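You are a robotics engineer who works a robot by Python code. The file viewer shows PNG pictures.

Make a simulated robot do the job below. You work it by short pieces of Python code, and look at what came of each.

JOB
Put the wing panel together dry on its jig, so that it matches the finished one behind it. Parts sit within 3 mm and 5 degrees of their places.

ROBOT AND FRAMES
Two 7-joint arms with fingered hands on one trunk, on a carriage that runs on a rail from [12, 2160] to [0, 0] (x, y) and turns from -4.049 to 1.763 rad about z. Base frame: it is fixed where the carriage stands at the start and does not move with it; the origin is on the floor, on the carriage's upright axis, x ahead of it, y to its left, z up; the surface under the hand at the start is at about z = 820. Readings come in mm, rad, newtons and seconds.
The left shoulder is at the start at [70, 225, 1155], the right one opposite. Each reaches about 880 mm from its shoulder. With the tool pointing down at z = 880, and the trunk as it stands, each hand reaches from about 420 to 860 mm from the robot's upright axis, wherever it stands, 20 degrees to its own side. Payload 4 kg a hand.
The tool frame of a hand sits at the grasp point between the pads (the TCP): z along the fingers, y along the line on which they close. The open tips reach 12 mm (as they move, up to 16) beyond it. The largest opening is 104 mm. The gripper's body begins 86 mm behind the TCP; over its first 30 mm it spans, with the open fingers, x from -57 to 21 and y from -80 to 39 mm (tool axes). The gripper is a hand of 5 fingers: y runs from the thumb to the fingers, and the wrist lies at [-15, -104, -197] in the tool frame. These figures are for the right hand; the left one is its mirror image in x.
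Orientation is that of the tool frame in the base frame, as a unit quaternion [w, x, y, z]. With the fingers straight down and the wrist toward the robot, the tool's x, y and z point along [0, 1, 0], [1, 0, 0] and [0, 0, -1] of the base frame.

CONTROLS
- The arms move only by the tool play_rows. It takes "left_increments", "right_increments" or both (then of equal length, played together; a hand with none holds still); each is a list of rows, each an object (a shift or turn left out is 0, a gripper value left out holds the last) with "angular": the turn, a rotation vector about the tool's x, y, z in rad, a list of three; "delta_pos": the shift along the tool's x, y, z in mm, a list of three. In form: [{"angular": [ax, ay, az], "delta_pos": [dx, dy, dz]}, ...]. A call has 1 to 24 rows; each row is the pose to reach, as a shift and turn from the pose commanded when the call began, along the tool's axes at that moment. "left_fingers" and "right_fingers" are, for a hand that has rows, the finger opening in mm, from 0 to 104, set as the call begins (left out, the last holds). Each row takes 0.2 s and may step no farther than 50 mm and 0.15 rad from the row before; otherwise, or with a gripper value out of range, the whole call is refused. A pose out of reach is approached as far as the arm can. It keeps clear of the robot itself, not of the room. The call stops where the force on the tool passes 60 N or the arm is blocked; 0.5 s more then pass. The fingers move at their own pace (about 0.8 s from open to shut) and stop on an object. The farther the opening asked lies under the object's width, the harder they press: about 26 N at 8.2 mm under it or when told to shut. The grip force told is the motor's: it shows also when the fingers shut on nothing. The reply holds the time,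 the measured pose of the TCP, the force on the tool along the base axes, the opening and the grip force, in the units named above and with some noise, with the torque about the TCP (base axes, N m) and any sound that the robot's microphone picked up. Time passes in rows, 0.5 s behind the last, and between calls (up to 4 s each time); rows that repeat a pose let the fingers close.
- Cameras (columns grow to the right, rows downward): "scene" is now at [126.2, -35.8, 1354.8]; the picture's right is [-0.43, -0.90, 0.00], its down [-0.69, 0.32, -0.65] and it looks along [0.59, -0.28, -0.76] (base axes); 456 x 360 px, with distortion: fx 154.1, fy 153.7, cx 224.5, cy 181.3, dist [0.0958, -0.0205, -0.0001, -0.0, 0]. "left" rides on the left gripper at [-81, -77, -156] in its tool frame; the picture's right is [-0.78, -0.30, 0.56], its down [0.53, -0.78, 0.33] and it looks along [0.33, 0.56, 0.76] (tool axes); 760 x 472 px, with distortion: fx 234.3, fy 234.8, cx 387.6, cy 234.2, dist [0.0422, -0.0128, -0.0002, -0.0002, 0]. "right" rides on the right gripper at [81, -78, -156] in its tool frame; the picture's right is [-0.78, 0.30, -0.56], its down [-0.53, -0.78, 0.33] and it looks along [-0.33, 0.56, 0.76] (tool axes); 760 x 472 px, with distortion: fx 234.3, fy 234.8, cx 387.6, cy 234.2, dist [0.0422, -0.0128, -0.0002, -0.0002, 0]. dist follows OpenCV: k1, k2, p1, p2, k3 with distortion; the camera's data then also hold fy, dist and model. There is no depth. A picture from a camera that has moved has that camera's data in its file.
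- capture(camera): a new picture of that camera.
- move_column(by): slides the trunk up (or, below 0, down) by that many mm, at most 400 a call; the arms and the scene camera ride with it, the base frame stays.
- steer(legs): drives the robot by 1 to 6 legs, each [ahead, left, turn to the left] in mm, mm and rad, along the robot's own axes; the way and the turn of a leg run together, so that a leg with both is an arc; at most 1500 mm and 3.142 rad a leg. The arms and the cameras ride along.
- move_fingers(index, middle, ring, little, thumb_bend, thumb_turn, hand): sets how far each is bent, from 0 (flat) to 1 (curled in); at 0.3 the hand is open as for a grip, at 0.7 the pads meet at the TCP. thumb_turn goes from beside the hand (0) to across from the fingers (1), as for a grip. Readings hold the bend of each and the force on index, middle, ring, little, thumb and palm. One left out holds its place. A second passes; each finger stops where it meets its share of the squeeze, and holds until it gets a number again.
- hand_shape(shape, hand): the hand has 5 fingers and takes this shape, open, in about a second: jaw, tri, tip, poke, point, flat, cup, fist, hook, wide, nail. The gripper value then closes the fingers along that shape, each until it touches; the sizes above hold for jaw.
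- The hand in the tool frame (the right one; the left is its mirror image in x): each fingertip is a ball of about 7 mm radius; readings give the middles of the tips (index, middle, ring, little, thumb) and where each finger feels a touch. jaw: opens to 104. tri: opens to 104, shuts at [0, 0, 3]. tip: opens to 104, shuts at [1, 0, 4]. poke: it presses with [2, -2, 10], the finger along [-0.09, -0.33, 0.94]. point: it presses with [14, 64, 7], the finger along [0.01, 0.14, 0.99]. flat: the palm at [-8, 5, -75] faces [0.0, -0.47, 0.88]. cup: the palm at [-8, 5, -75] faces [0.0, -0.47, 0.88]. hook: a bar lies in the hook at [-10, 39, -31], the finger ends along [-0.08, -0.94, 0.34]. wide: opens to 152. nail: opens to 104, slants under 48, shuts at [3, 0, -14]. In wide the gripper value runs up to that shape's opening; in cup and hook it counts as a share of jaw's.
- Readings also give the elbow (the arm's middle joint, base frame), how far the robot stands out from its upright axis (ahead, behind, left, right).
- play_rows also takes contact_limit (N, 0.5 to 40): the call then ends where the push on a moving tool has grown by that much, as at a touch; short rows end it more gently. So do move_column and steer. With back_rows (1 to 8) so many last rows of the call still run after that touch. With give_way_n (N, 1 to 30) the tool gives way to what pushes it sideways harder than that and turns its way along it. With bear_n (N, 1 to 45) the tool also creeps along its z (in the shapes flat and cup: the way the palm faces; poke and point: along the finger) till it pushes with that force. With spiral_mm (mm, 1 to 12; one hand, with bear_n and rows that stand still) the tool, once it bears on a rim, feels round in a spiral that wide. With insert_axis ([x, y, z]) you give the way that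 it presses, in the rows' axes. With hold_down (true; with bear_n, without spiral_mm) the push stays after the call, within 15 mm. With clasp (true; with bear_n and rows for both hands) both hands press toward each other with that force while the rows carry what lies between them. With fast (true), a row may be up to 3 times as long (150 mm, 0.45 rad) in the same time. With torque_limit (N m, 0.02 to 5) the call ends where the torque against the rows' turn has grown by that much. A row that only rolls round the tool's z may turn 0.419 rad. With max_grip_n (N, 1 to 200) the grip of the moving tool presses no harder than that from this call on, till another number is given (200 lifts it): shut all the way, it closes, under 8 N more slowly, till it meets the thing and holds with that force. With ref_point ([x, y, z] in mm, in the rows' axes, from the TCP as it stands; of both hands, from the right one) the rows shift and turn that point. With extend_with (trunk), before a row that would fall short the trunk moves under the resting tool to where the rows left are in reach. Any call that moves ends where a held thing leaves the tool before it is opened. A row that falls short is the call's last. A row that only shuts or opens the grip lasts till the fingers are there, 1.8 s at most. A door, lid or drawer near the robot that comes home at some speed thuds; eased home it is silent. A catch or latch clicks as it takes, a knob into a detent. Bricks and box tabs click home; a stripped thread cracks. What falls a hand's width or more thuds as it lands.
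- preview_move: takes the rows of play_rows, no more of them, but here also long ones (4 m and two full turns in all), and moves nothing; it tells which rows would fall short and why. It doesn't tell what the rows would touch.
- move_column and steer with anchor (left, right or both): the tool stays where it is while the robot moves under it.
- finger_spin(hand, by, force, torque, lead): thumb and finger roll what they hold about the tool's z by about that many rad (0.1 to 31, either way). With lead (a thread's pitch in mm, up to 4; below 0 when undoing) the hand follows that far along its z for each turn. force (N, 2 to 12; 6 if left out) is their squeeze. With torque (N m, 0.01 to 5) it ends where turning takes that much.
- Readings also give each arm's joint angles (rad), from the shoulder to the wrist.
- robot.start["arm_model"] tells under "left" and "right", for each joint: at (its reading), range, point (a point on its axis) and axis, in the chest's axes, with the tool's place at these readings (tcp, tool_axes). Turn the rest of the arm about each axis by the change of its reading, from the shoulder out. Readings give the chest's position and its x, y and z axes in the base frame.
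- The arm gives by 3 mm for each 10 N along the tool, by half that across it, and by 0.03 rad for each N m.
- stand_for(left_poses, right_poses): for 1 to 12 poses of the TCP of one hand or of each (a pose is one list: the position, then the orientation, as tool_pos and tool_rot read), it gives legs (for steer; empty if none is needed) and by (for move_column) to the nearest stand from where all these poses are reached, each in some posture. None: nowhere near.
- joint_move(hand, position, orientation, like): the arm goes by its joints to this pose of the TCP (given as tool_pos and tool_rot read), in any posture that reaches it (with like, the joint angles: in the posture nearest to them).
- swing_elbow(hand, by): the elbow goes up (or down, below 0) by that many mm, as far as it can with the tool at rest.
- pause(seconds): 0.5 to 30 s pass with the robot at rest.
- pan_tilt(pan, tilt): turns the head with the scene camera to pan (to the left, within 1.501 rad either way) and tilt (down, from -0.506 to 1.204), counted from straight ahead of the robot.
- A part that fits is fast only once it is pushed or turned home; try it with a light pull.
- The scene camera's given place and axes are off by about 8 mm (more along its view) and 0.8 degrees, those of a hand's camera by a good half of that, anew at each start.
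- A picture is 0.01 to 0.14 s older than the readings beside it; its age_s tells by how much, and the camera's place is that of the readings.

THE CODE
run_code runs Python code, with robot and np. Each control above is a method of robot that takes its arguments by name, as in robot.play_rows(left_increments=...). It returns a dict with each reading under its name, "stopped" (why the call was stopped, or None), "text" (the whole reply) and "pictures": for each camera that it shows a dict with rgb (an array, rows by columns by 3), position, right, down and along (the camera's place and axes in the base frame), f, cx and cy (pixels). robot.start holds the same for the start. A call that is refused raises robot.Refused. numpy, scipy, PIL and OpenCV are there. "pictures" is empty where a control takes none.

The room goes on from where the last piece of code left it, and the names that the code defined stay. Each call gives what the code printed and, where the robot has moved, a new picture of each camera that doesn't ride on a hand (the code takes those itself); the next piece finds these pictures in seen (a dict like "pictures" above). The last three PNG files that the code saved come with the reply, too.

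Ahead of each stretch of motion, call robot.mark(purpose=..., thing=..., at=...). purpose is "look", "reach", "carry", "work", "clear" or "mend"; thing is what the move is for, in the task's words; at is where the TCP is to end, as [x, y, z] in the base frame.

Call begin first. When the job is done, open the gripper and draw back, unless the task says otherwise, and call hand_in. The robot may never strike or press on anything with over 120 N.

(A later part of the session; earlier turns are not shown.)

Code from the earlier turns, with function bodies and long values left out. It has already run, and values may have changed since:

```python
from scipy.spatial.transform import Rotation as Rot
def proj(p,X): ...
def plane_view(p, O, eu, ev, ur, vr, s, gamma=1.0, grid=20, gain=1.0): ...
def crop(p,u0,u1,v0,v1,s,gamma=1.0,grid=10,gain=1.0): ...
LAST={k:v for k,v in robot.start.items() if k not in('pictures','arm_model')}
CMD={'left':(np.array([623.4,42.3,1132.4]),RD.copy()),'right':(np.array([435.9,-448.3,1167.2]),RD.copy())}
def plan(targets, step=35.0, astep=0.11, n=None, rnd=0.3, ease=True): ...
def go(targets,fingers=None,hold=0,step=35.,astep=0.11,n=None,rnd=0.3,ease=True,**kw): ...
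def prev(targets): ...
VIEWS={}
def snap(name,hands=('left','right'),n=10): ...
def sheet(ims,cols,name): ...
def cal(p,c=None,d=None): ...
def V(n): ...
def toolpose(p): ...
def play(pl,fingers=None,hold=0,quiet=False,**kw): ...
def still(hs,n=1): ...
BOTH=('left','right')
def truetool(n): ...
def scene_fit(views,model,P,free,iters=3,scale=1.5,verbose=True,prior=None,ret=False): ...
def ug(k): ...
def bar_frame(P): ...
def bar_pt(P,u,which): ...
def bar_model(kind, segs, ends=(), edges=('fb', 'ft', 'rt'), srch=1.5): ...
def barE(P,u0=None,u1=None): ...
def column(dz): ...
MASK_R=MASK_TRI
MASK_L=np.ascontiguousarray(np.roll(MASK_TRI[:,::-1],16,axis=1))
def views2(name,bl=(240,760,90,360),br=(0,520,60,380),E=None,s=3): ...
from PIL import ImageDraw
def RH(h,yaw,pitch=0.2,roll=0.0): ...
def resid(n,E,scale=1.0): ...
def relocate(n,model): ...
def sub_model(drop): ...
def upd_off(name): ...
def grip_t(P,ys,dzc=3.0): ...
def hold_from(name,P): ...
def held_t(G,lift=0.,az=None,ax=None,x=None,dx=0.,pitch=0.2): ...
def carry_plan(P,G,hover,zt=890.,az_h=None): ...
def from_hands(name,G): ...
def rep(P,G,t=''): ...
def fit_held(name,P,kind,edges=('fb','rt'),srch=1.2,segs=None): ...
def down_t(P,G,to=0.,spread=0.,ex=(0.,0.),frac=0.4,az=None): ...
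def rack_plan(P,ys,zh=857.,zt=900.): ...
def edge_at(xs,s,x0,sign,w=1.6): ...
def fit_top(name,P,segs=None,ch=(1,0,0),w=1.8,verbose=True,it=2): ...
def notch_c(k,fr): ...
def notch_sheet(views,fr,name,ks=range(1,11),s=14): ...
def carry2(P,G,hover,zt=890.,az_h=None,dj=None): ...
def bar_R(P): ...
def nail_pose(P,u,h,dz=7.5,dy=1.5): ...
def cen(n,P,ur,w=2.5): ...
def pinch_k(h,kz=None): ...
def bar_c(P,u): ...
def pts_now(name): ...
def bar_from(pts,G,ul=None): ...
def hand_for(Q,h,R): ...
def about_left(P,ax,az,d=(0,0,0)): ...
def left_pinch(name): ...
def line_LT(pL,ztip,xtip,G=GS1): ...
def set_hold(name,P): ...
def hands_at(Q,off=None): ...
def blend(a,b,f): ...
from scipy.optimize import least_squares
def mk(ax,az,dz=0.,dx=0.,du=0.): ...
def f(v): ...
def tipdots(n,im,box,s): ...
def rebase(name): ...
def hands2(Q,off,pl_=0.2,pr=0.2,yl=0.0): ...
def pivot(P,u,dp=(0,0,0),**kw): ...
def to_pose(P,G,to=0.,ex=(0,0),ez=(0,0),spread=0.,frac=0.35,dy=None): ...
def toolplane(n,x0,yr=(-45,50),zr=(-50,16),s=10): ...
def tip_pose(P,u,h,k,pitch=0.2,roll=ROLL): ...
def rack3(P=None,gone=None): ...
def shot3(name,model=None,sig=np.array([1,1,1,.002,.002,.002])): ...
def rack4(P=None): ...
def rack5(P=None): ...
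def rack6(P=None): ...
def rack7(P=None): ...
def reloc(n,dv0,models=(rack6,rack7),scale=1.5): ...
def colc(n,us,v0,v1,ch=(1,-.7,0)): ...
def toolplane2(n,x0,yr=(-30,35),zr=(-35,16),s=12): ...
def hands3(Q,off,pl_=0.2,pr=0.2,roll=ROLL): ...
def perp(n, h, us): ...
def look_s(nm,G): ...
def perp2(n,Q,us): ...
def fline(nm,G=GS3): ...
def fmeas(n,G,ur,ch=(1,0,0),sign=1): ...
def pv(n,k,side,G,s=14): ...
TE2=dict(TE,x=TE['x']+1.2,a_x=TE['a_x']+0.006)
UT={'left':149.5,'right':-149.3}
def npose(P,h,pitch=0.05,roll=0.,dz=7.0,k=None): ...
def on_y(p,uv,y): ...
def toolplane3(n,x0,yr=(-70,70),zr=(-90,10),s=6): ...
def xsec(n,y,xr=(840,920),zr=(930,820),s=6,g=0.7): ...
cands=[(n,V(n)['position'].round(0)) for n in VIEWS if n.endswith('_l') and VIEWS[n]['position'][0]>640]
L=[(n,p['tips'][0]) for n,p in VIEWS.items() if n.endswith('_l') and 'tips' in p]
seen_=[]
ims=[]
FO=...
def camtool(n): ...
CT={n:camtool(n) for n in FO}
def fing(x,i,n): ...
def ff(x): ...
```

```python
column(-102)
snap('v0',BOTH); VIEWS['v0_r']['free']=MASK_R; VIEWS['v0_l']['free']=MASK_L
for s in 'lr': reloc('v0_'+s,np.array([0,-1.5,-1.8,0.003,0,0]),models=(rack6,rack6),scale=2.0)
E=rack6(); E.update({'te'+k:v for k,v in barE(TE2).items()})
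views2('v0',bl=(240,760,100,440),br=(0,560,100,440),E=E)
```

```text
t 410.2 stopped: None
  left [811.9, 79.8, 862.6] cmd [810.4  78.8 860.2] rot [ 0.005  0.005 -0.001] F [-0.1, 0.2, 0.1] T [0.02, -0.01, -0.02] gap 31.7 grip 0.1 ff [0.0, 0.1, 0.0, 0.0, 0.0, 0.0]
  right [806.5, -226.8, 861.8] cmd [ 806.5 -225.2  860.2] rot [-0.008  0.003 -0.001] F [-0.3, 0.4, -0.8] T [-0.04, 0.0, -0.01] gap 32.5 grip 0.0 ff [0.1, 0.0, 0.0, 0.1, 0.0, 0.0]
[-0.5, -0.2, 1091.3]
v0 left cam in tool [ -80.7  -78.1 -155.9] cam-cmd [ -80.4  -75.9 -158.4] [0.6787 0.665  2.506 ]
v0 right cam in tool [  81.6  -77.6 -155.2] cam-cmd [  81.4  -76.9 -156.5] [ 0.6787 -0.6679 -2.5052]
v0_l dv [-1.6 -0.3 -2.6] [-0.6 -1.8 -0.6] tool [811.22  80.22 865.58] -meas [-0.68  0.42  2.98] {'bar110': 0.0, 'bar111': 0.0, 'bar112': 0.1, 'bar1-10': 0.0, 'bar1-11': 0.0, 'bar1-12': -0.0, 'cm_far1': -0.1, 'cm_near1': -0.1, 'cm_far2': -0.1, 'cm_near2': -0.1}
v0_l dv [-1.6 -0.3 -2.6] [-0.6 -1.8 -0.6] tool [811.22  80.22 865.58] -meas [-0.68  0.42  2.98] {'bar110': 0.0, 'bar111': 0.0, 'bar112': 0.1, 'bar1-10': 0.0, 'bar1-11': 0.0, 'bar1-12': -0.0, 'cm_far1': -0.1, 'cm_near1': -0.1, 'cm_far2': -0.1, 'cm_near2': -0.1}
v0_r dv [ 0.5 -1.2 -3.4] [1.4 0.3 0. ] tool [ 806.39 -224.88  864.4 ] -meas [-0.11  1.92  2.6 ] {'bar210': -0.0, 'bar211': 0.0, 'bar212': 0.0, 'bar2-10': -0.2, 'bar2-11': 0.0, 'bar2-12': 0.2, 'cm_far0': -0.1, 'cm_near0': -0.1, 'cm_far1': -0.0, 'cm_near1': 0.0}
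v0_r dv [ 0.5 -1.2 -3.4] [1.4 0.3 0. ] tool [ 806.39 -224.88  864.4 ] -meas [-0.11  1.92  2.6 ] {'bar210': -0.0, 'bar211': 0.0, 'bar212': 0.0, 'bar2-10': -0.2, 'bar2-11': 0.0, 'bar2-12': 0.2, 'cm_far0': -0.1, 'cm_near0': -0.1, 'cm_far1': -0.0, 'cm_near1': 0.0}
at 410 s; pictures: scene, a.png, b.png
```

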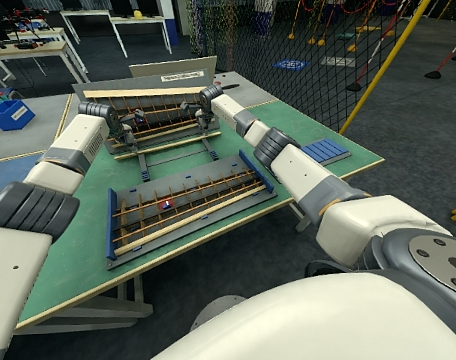

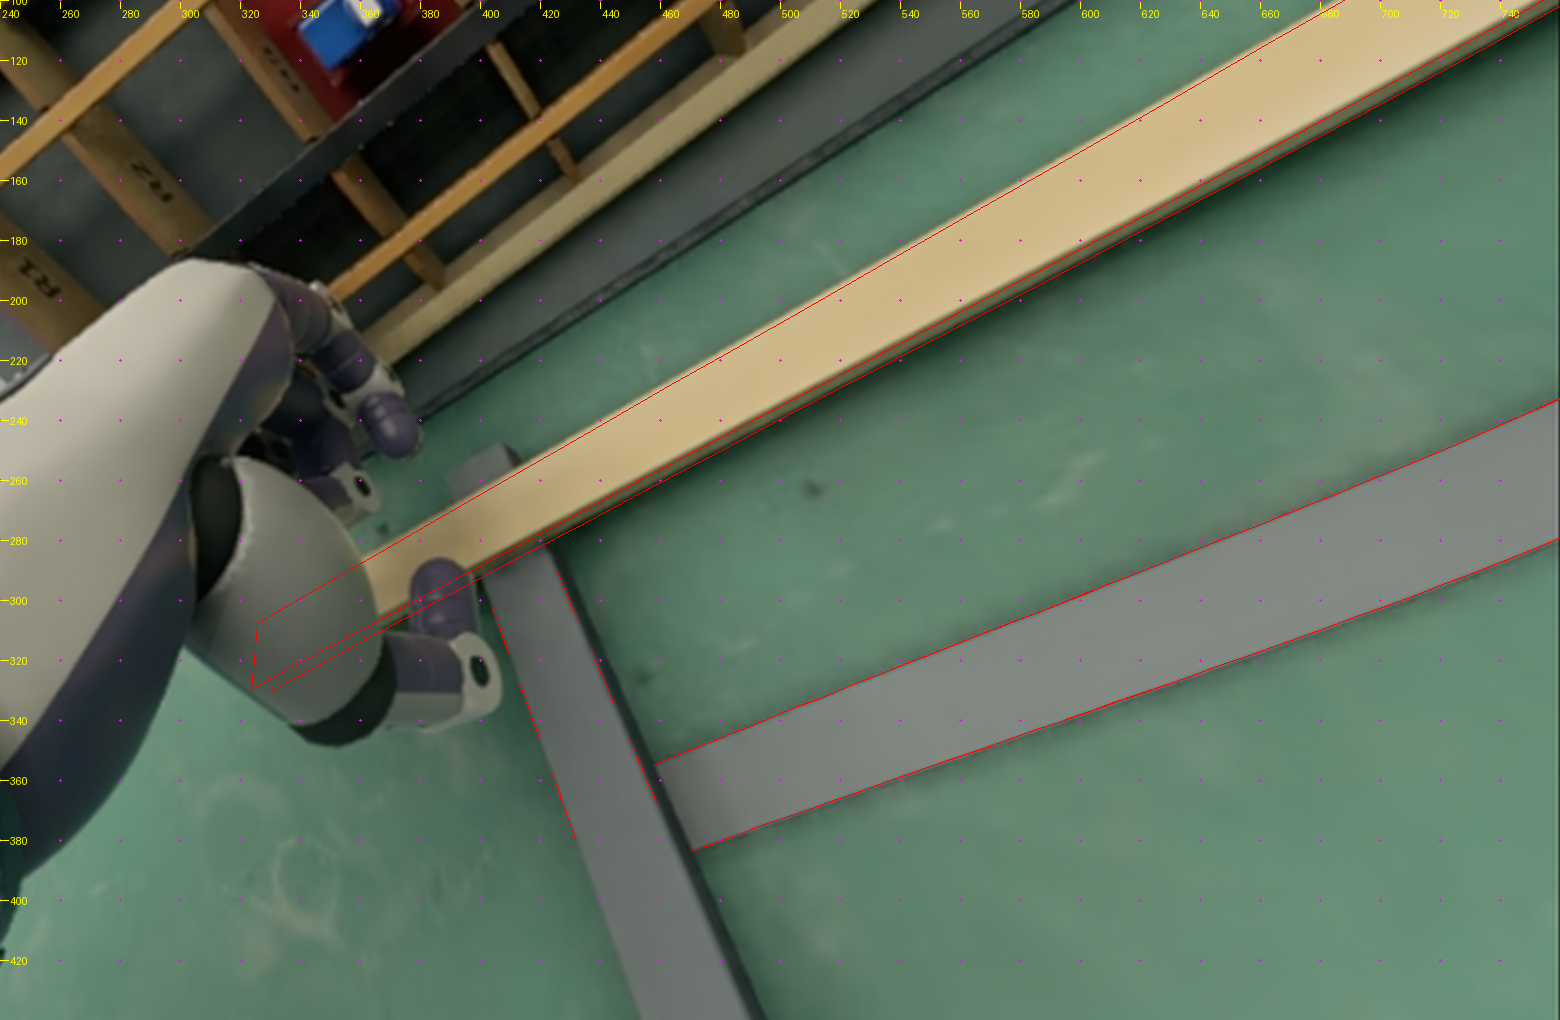

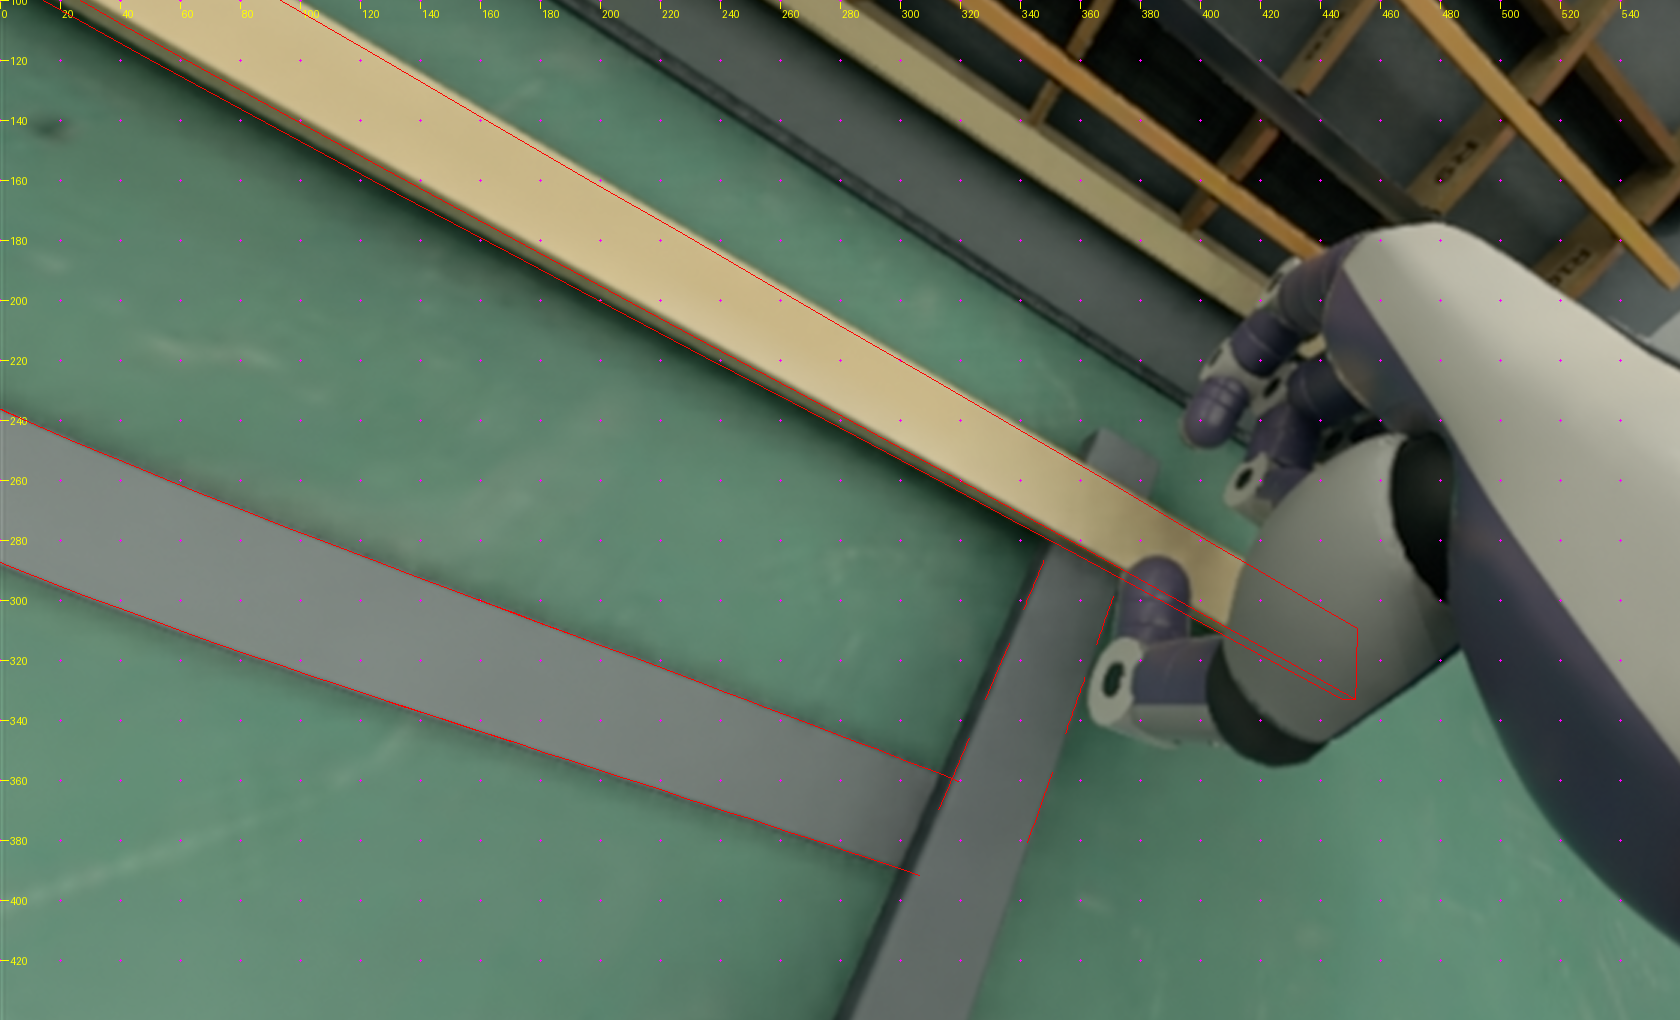

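```python
segs={'v0_l':[(-20,40),(40,90),(90,135)],'v0_r':[(-135,-90),(-90,-30),(-30,40)]}
TE3=dict(TE2); scene_fit(list(segs),bar_model('te',segs,edges=('fb','rt')),TE3,['x','a_x','W'],verbose=2)
seg2={'w1_l':[(-100,0),(0,90),(90,190)],'w1_r':[(-190,-90),(-90,0),(0,100)],'w0_l':[(-120,0),(0,120),(170,240)],'w0_r':[(-240,-170),(-120,0),(0,120)]}; seg2.update(segs)
Q=dict(TE3); scene_fit(list(seg2),bar_model('te',seg2),Q,['x','a_x','W','a_W','hf','hr','a_hf','a_hr'],verbose=2)
for h,s in zip(BOTH,'lr'):
    t,R=truetool('v0_'+s); tp=np.array(LAST[h+'_fingertips']); print(h,'index',(t+R@tp[0]).round(1),'thumb',(t+R@tp[4]).round(1),'TE rear',bar_pt(TE3,UT[h],'rb').round(1),'front',bar_pt(TE3,UT[h],'fb').round(1))
    n='v0_'+s
    top_=plane_view(V(n),[0,0,835.33],[0,1,0],[1,0,0],((110,40) if s=='l' else (-185,-255)),(850,785),10,gamma=0.7,grid=5); top_.save('a.png' if s=='l' else 'b.png')
```

```text
{'x': (812.68, 0.03), 'a_x': (0.0156, 0.0004), 'W': (24.11, 0.05)}
   v0_lfb0 v0_l:0.00
   v0_lrt0 v0_l:0.09
   v0_lfb1 v0_l:-0.00
   v0_lrt1 v0_l:0.08
   v0_lfb2 v0_l:-0.05
   v0_lrt2 v0_l:0.05
   v0_rfb0 v0_r:-0.10
   v0_rrt0 v0_r:0.05
   v0_rfb1 v0_r:-0.02
   v0_rrt1 v0_r:-0.04
   v0_rfb2 v0_r:0.14
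   v0_rrt2 v0_r:-0.19
{'x': (813.58, 0.04), 'a_x': (0.0131, 0.0005), 'W': (24.99, 0.09), 'a_W': (0.0016, 0.0009), 'hf': (6.53, 0.17), 'hr': (-0.31, 0.11), 'a_hf': (0.0126, 0.0014), 'a_hr': (0.0008, 0.001)}
   w1_lfb0 w1_l:0.37
   w1_lft0 w1_l:-1.14
   w1_lrt0 w1_l:1.40
   w1_lfb1 w1_l:0.97
   w1_lft1 w1_l:-0.63
   w1_lrt1 w1_l:1.08
   w1_lfb2 w1_l:1.36
   w1_lft2 w1_l:-0.22
   w1_lrt2 w1_l:0.69
   w1_rfb0 w1_r:0.75
   w1_rft0 w1_r:-0.21
   w1_rrt0 w1_r:0.13
   w1_rfb1 w1_r:1.28
   w1_rft1 w1_r:0.05
   w1_rrt1 w1_r:0.04
   w1_rfb2 w1_r:0.16
   w1_rft2 w1_r:0.40
   w1_rrt2 w1_r:-0.09
   w0_lfb0 w0_l:-1.08
   w0_lft0 w0_l:-0.17
   w0_lrt0 w0_l:0.00
   w0_lfb1 w0_l:-0.95
   w0_lft1 w0_l:-0.42
   w0_lrt1 w0_l:0.01
   w0_lfb2 w0_l:-0.81
   w0_lft2 w0_l:-0.69
   w0_lrt2 w0_l:0.04
   w0_rft0 w0_r:-0.04
   w0_rrt0 w0_r:0.03
   w0_rfb1 w0_r:-1.18
   w0_rft1 w0_r:-0.33
   w0_rrt1 w0_r:0.03
   w0_rfb2 w0_r:-1.17
   w0_rft2 w0_r:-0.60
   w0_rrt2 w0_r:0.11
   v0_lfb0 v0_l:-0.57
   v0_lft0 v0_l:0.41
   v0_lrt0 v0_l:0.01
   v0_lfb1 v0_l:-0.28
   v0_lft1 v0_l:0.41
   v0_lrt1 v0_l:-0.04
   v0_lfb2 v0_l:-0.12
   v0_lft2 v0_l:0.45
   v0_lrt2 v0_l:-0.10
   v0_rfb0 v0_r:-1.10
   v0_rft0 v0_r:0.05
   v0_rrt0 v0_r:0.03
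   v0_rfb1 v0_r:-0.90
   v0_rft1 v0_r:0.25
   v0_rrt1 v0_r:-0.10
   v0_rfb2 v0_r:-0.54
   v0_rft2 v0_r:0.56
   v0_rrt2 v0_r:-0.35
left index [834.1  78.1 879.1] thumb [787.6  80.3 880.5] TE rear [827.   76.  835.3] front [803.   76.4 835.3]
right index [ 830.1 -224.3  877.3] thumb [ 782.9 -223.2  879.4] TE rear [ 822.4 -222.8  835.3] front [ 798.3 -222.4  835.3]
at 410 s; pictures: a.png, b.png
```

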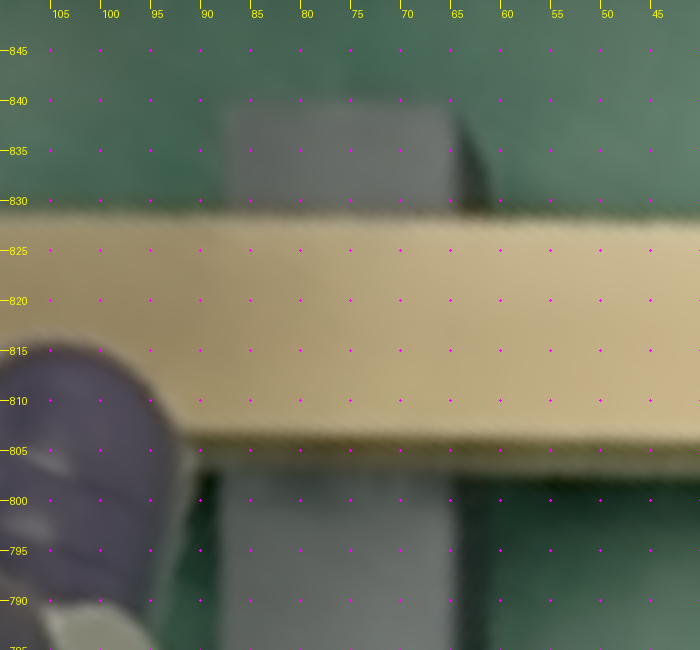

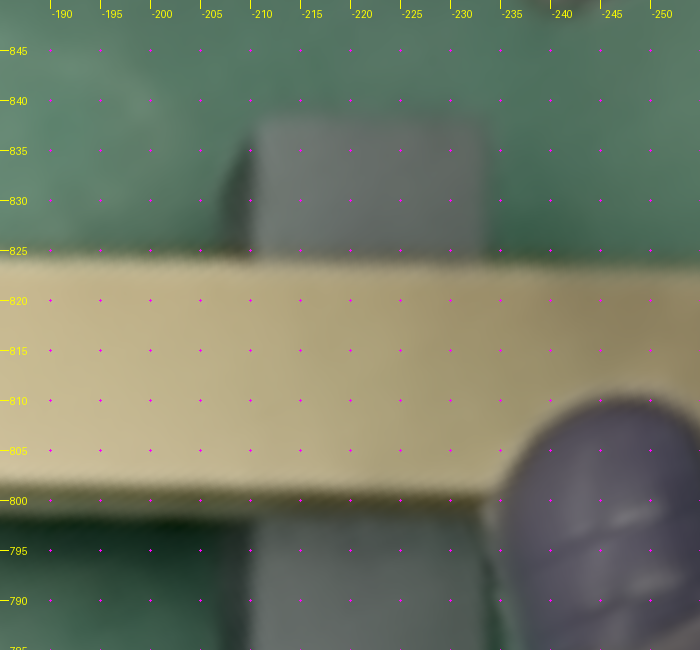

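```python
def xs2(n,y): return xsec(n,y,xr=(790,890),zr=(900,820),s=8)
sheet([xs2('w1_l',29),xs2('v0_l',29),xs2('w0_l',29),xs2('w1_r',29)],2,'a.png')
sheet([xs2('w1_r',-179),xs2('v0_r',-179),xs2('w0_r',-179),xs2('w1_l',-179)],2,'b.png')
```

```text
at 410 s; pictures: a.png, b.png
```

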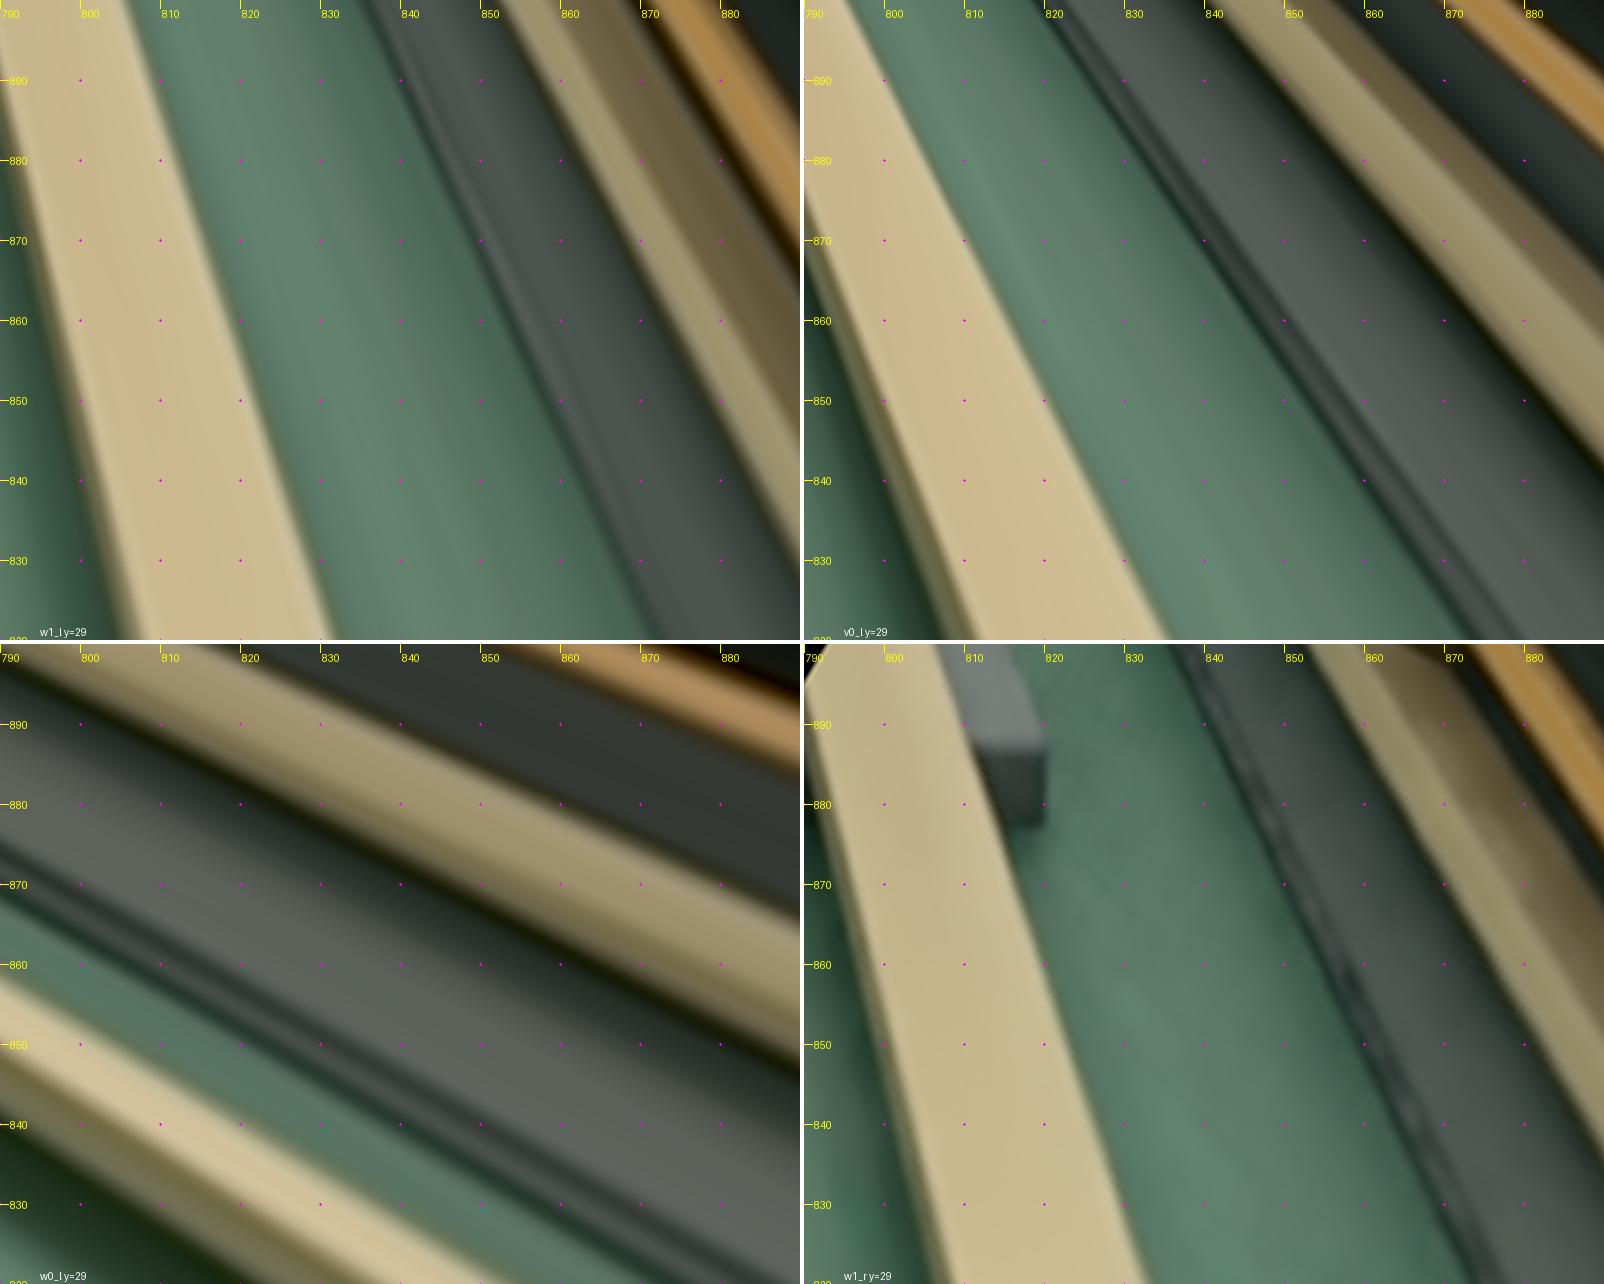

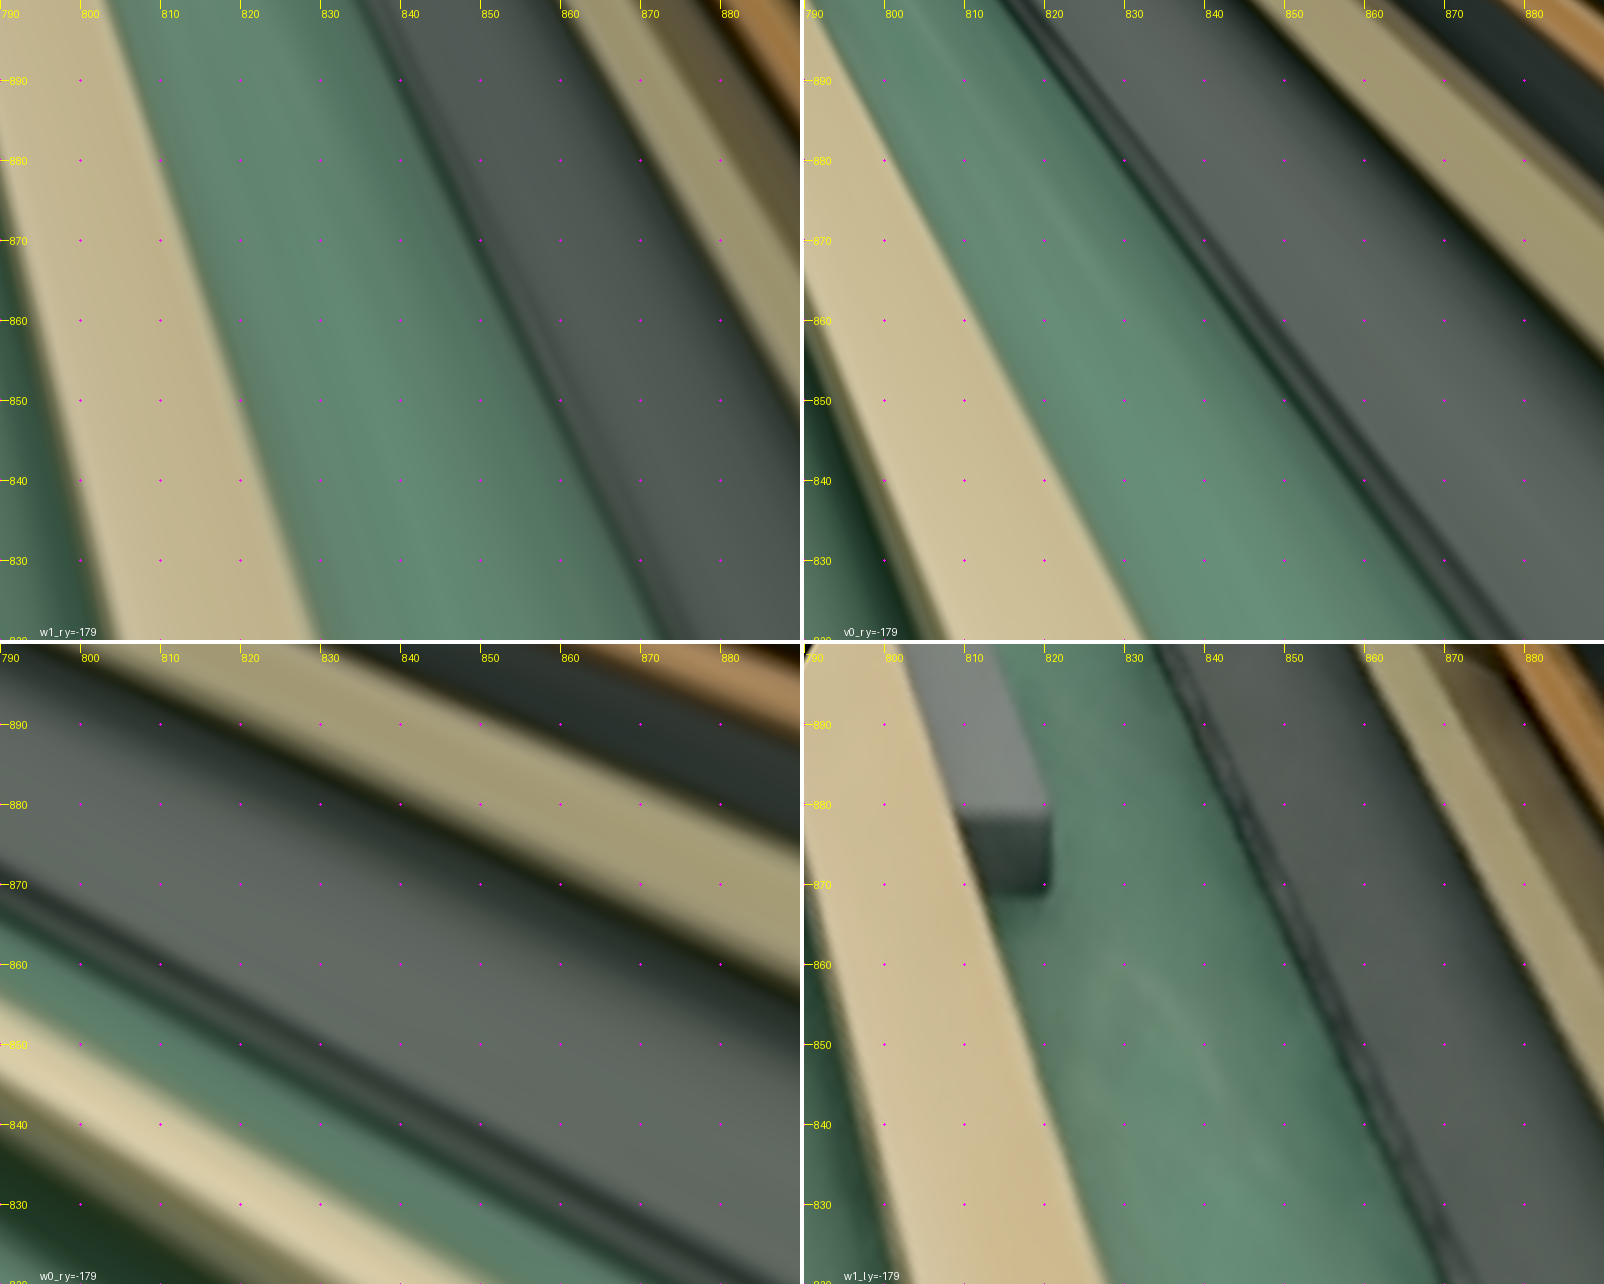

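```python
rebase('v0')
TE3['W']=24.0
UT={'left':102.5,'right':-105.7}; RT_={'left':0.0,'right':0.06}; GAP={'left':44.,'right':42.}
def idx_pose(P,h,depth,clear=2.5,gap=None,roll=None):
    gap=GAP[h] if gap is None else gap; R=RH(h,-P['a_x'],0.05,RT_[h] if roll is None else roll)
    k=np.array([2.4 if h=='right' else -2.4,(gap+14.3)/2,-13.6]); O,ex,ey,ez=bar_frame(P)
    c=bar_pt(P,UT[h],'rb')+ex*(6.8+clear)+ez*(6.8-depth)
    return c-R@k,R
T={}
for h in BOTH:
    p,R=idx_pose(TE3,h,-5.5); p0=CMD[h][0]
    T[h]=[(np.array([p[0]-1,p[1]+0.15*(p0[1]-p[1]),p[2]+17]),R),(p,R)]; print(h,p0.round(1),p.round(1))
PL=plan(T,step=11); print(len(PL['left'])); prev(PL)
for h in BOTH: 
    p,R=idx_pose(TE3,h,4.); print(h,p)
prev({h:[idx_pose(TE3,h,4.)] for h in BOTH})
```

```text
left [811.2  80.2 865.6] [806.4  31.  833.9]
right [ 806.4 -224.9  864.4] [ 803.4 -180.6  835.6]
9
every row is in reach
left fingertips at the last pose, as now bent (base frame): [[830.0, 29.0, 843.0], [803.0, 42.0, 875.0], [801.0, 59.0, 883.0], [799.0, 70.0, 889.0], [783.0, 31.0, 844.0]]
right fingertips at the last pose, as now bent (base frame): [[828.0, -181.0, 844.0], [802.0, -193.0, 878.0], [800.0, -210.0, 886.0], [799.0, -221.0, 892.0], [781.0, -181.0, 848.0]]
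left [806.43149032  31.02750569 824.42704645]
right [ 803.41003081 -180.58567885  826.13969115]
every row is in reach
left fingertips at the last pose, as now bent (base frame): [[830.0, 29.0, 834.0], [803.0, 42.0, 866.0], [801.0, 59.0, 873.0], [799.0, 70.0, 880.0], [783.0, 31.0, 835.0]]
right fingertips at the last pose, as now bent (base frame): [[828.0, -181.0, 835.0], [802.0, -193.0, 869.0], [800.0, -210.0, 876.0], [799.0, -221.0, 883.0], [781.0, -181.0, 839.0]]
at 410 s; pictures: scene
```

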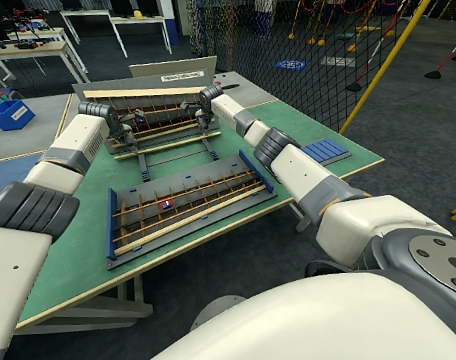

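```python
robot.mark(purpose='reach',thing='trailing edge',at=[806,31,825])
r=play(PL,fingers=GAP,contact_limit=3.0)
def look_rack(name,box=((280,620,140,380),(150,490,140,380)),E=None,s=4):
    snap(name,BOTH); VIEWS[name+'_r']['free']=MASK_R; VIEWS[name+'_l']['free']=MASK_L
    for s_ in 'lr': reloc(name+'_'+s_,np.array([0,-1.0,-2.2,0.0,0,0]),models=(rack6,),scale=2.0)
    Q=dict(TE3); sg={name+'_l':[(-40,10),(10,50),(50,88)],name+'_r':[(-92,-50),(-50,-10),(-10,40)]}
    out={}
    for h in BOTH:
        n=name+'_'+h[0]; Q=dict(TE3); scene_fit([n],bar_model('te',{n:sg[n]},edges=('fb','rt')),Q,['x','a_x'],verbose=False); out[h]=Q
        t,R=truetool(n); tp=np.array(LAST[h+'_fingertips']); print(h,'index',(t+R@tp[0]).round(1),'thumb',(t+R@tp[4]).round(1),'TE rear',bar_pt(Q,UT[h],'rb').round(1),'front',bar_pt(Q,UT[h],'fb').round(1),'a_x %.4f'%Q['a_x'],tp[0],tp[4],LAST.get(h+'_touch'))
    return out
o=look_rack('v1'); views2('v1',bl=(280,620,140,380),br=(150,490,140,380),s=4)
```

```text
t 413.4 stopped: None
  left [808.6, 30.9, 829.6] cmd [806.4  31.  833.9] rot [-0.004 -0.     0.004] F [0.3, 0.9, -0.4] T [0.01, -0.03, 0.0] gap 44.4 grip 0.0 ff [0.0, 0.0, 0.0, 0.1, 0.0, 0.0]
  right [803.2, -183.3, 831.2] cmd [ 803.4 -180.6  835.6] rot [ 0.006 -0.003  0.004] F [-0.2, 0.3, 0.0] T [0.0, 0.03, -0.01] gap 42.0 grip 0.0 ff [0.0, 0.1, 0.0, 0.0, 0.0, 0.1]
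v1 left cam in tool [ -81.2  -79.  -155.9] cam-cmd [ -80.8  -76.6 -151.8] [0.6687 0.6735 2.5098]
v1 right cam in tool [  83.2  -75.8 -155.2] cam-cmd [  79.   -76.6 -151.2] [ 0.67   -0.6763 -2.5066]
v1_l dv [ 0.6 -2.3 -3.6] [ 2.8  5.5 -1.7] tool [807.32  28.66 833.4 ] -meas [-1.28 -2.24  3.8 ] {'bar110': -0.2, 'bar111': -0.1, 'bar1-10': -0.1, 'bar1-11': -0.6, 'cm_far0': 0.1, 'cm_near0': 0.1, 'cm_far1': -0.0, 'cm_near1': -0.0, 'cm_far2': 0.1, 'cm_near2': 0.0}
v1_r dv [-1.2 -1.2 -4.1] [-0.5 -4.   1.3] tool [ 804.07 -180.08  834.26] -meas [0.87 3.22 3.06] {'bar210': -0.2, 'bar211': 0.9, 'bar2-10': -0.1, 'bar2-11': -0.1, 'cm_far0': -0.0, 'cm_near0': -0.0, 'cm_far1': -0.0, 'cm_near1': 0.0, 'cm_far2': 0.1, 'cm_near2': 0.1}
left index [836.5  27.2 847.7] thumb [777.3  29.4 848.3] TE rear [826.6  29.  835.3] front [802.6  29.4 835.3] a_x 0.0187 [ -1.8  29.2 -14.2] [ -0.4 -30.  -15. ] [[-1.8, 3.4, 4.9], None, None, None, [-0.7, -1.9, 1.7]]
right index [ 833.  -180.2  847.1] thumb [ 776.  -179.3  851. ] TE rear [ 823.  -179.2  835.3] front [ 798.9 -178.8  835.3] a_x 0.0154 [  1.   28.2 -14.3] [  1.1 -28.9 -15.2] [[4.7, 3.7, -16.6], None, None, None, None]
at 413 s; pictures: scene, a.png, b.png
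```

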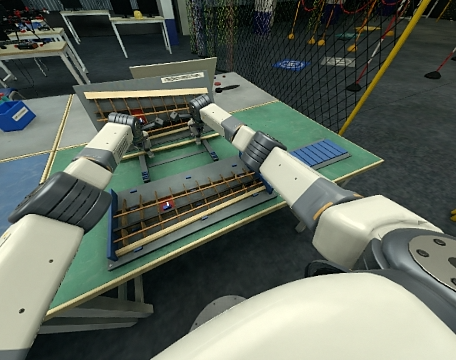

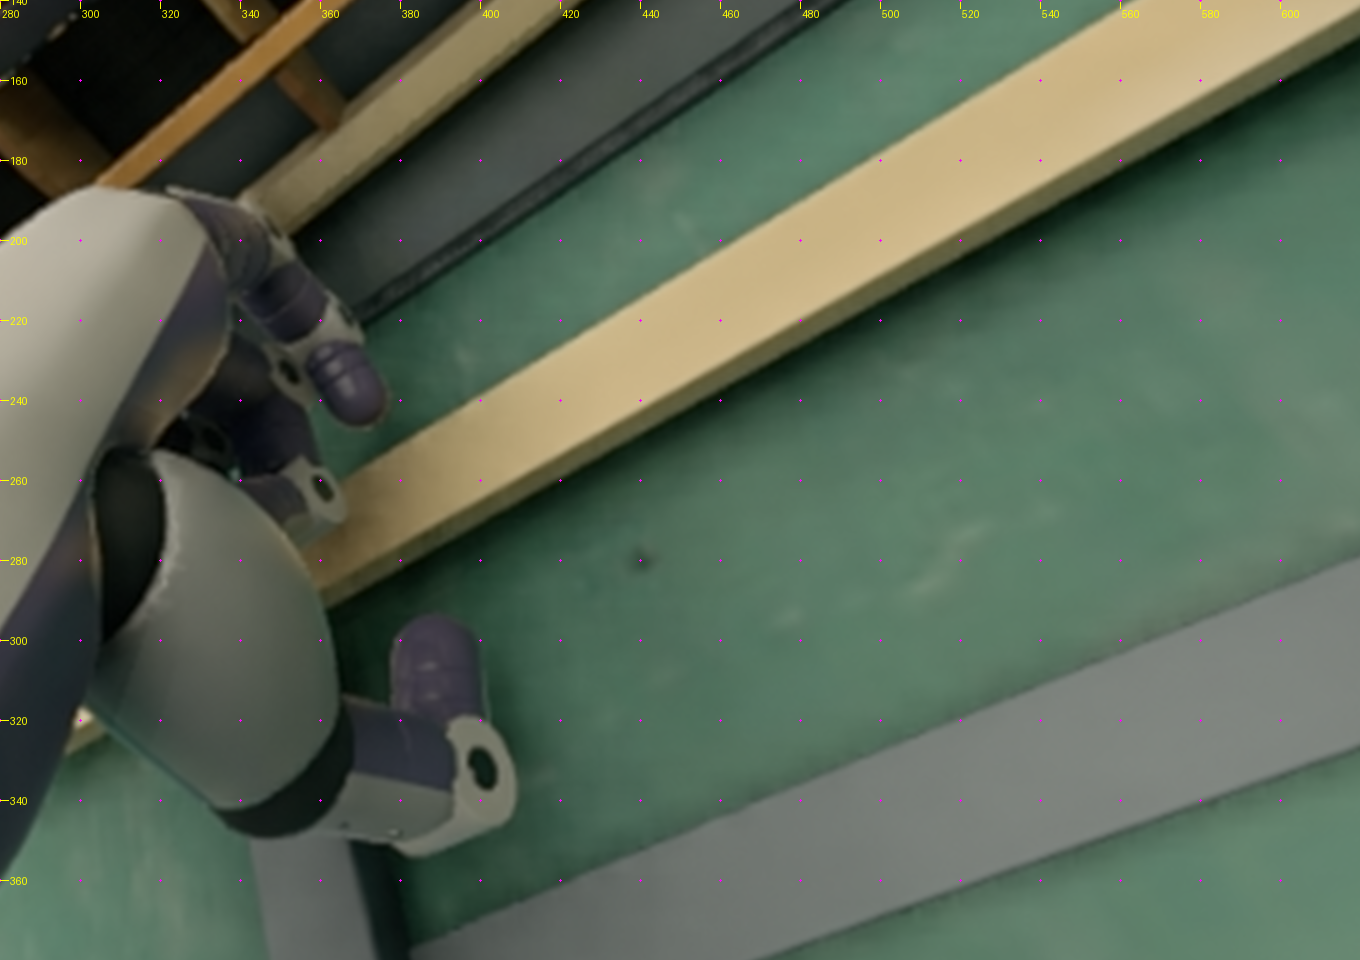

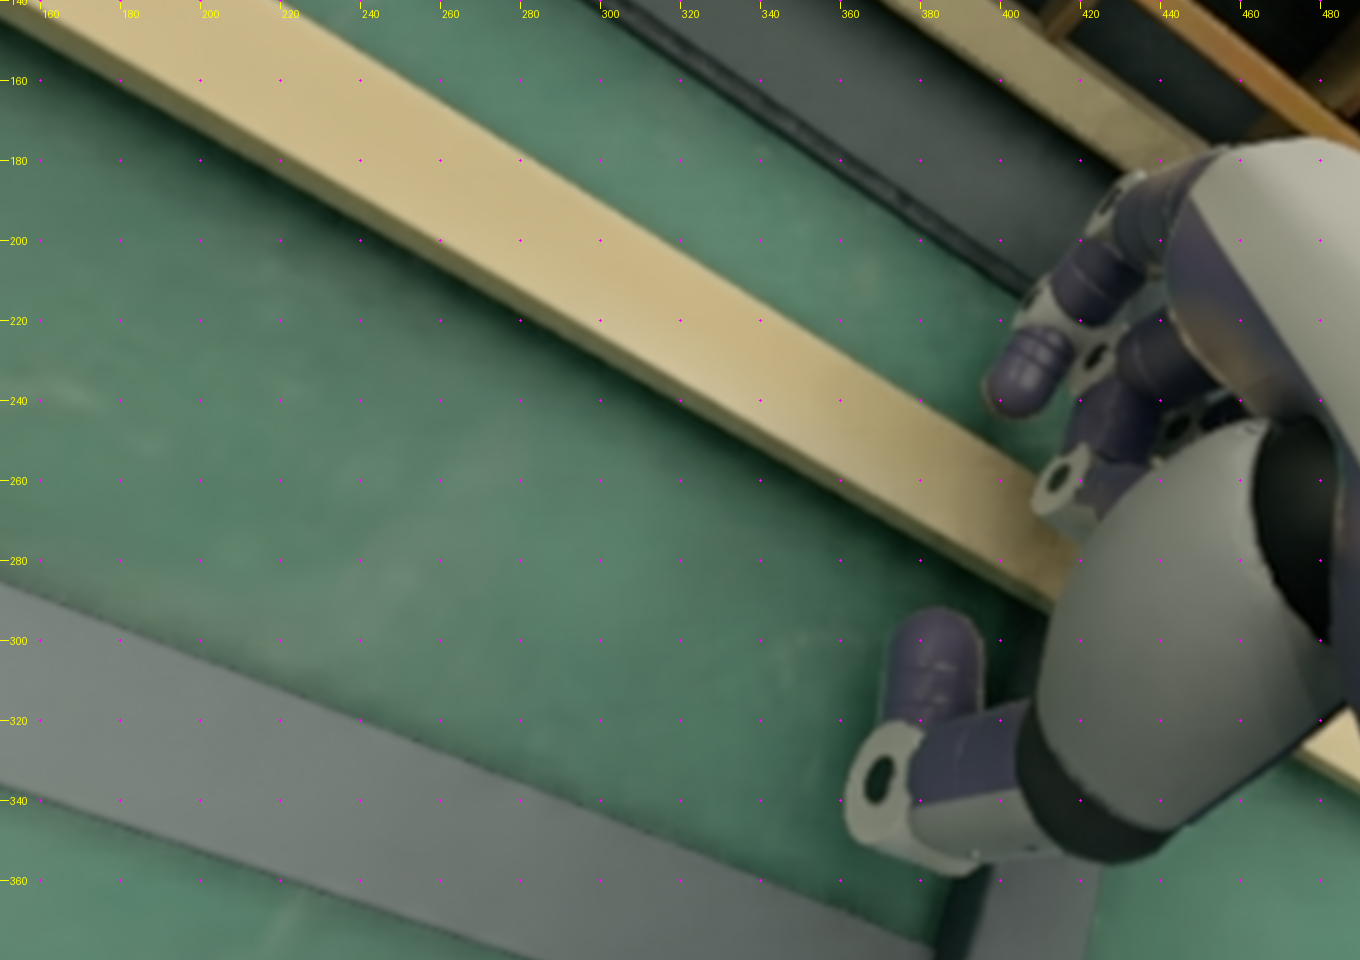

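```python
T={'left':[(CMD['left'][0]+[-1.8,0.5,-6.6],CMD['left'][1])],'right':[(CMD['right'][0]+[-1.0,0.5,-6.7],CMD['right'][1])]}
r=go(T,n=3,contact_limit=2.5)
print({h:r.get(h+'_touch') for h in BOTH})
ok=(not r['stopped']) and all(max(r[h+'_finger forces'])<0.6 for h in BOTH)
if ok:
    r=play(still(BOTH,2),fingers={'left':0,'right':0},max_grip_n=5.0)
    for h in BOTH: print(h,r.get(h+'_touch'),r[h+'_fingertips'][0],r[h+'_fingertips'][4])
o=look_rack('v2'); views2('v2',bl=(280,620,140,380),br=(150,490,140,380),s=4)
```

```text
t 414.5 stopped: None
  left [806.6, 31.2, 821.5] cmd [804.6  31.5 827.3] rot [-0.002 -0.002  0.004] F [-0.5, -0.6, -0.7] T [0.02, -0.04, 0.0] gap 44.4 grip 0.1 ff [0.1, 0.0, 0.0, 0.0, 0.1, 0.0]
  right [801.0, -182.0, 824.5] cmd [ 802.4 -180.1  828.9] rot [ 0.003 -0.003  0.001] F [0.7, 0.1, 1.2] T [-0.01, 0.04, 0.01] gap 42.0 grip 0.1 ff [0.1, 0.0, 0.0, 0.0, 0.1, 0.0]
{'left': None, 'right': None}
t 417.0 stopped: None
  left [806.4, 31.6, 821.5] cmd [804.6  31.5 827.3] rot [-0.004 -0.     0.004] F [-0.1, 0.1, -0.1] T [-0.01, -0.01, 0.03] gap 18.4 grip 5.3 ff [5.5, 0.0, 0.0, 0.0, 5.4, 0.0]
  right [802.3, -182.5, 824.6] cmd [ 802.4 -180.1  828.9] rot [ 0.006 -0.003  0.004] F [-0.5, -0.9, 2.1] T [-0.02, -0.03, 0.02] gap 17.8 grip 5.1 ff [6.4, 0.0, 0.0, 0.1, 6.6, 0.1]
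  * left_mean force [0.1, 0.14, -0.09]
  * left_touch [[-4.8, 3.2, -14.2], None, None, None, [-1.6, -19.7, -14.2]]
  * right_mean force [-0.13, -0.17, 1.0]
  * right_touch [[2.9, 10.6, -11.4], None, None, None, [3.4, -13.4, -14.5]]
left [[-4.8, 3.2, -14.2], None, None, None, [-1.6, -19.7, -14.2]] [-3.7, 8.8, -12.3] [-1.2, -24.5, -14.5]
right [[2.9, 10.6, -11.4], None, None, None, [3.4, -13.4, -14.5]] [2.4, 14.9, -12.6] [2.5, -18.0, -14.9]
v2 left cam in tool [ -80.2  -79.  -157.4] cam-cmd [ -79.5  -77.  -151.9] [0.6701 0.6729 2.5111]
v2 right cam in tool [  83.3  -76.7 -156.2] cam-cmd [  79.3  -77.3 -152.2] [ 0.669  -0.6784 -2.5053]
v2_l dv [-0.1 -1.3 -1.9] [ 1.4  3.2 -1.1] tool [805.45  31.67 825.3 ] -meas [-0.95  0.07  3.8 ] {'bar110': -0.2, 'bar111': -0.1, 'bar1-10': -0.2, 'bar1-11': -0.2, 'cm_far0': 0.1, 'cm_near0': 0.0, 'cm_far1': -0.1, 'cm_near1': -0.0, 'cm_far2': 0.0, 'cm_near2': -0.0}
v2_r dv [-1.3 -0.8 -2.8] [ 0.6 -4.2  0.8] tool [ 802.78 -179.63  827.5 ] -meas [0.48 2.87 2.9 ] {'bar210': -0.1, 'bar211': -0.1, 'bar2-10': -0.2, 'bar2-11': -0.1, 'cm_far0': -0.1, 'cm_near0': -0.0, 'cm_far1': -0.0, 'cm_near1': -0.1, 'cm_far2': 0.1, 'cm_near2': 0.1}
left index [814.2  28.5 837.8] thumb [780.9  31.5 839.8] TE rear [826.3  29.  835.3] front [802.3  29.4 835.3] a_x 0.0156 [ -3.7   8.8 -12.3] [ -1.2 -24.5 -14.5] [[-4.8, 3.2, -14.2], None, None, None, [-1.6, -19.7, -14.2]]
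right index [ 818.4 -178.1  839.4] thumb [ 785.6 -177.6  843.4] TE rear [ 823.1 -179.2  835.3] front [ 799.  -178.8  835.3] a_x 0.0156 [  2.4  14.9 -12.6] [  2.5 -18.  -14.9] [[2.9, 10.6, -11.4], None, None, None, [3.4, -13.4, -14.5]]
at 417 s; pictures: scene, a.png, b.png
```

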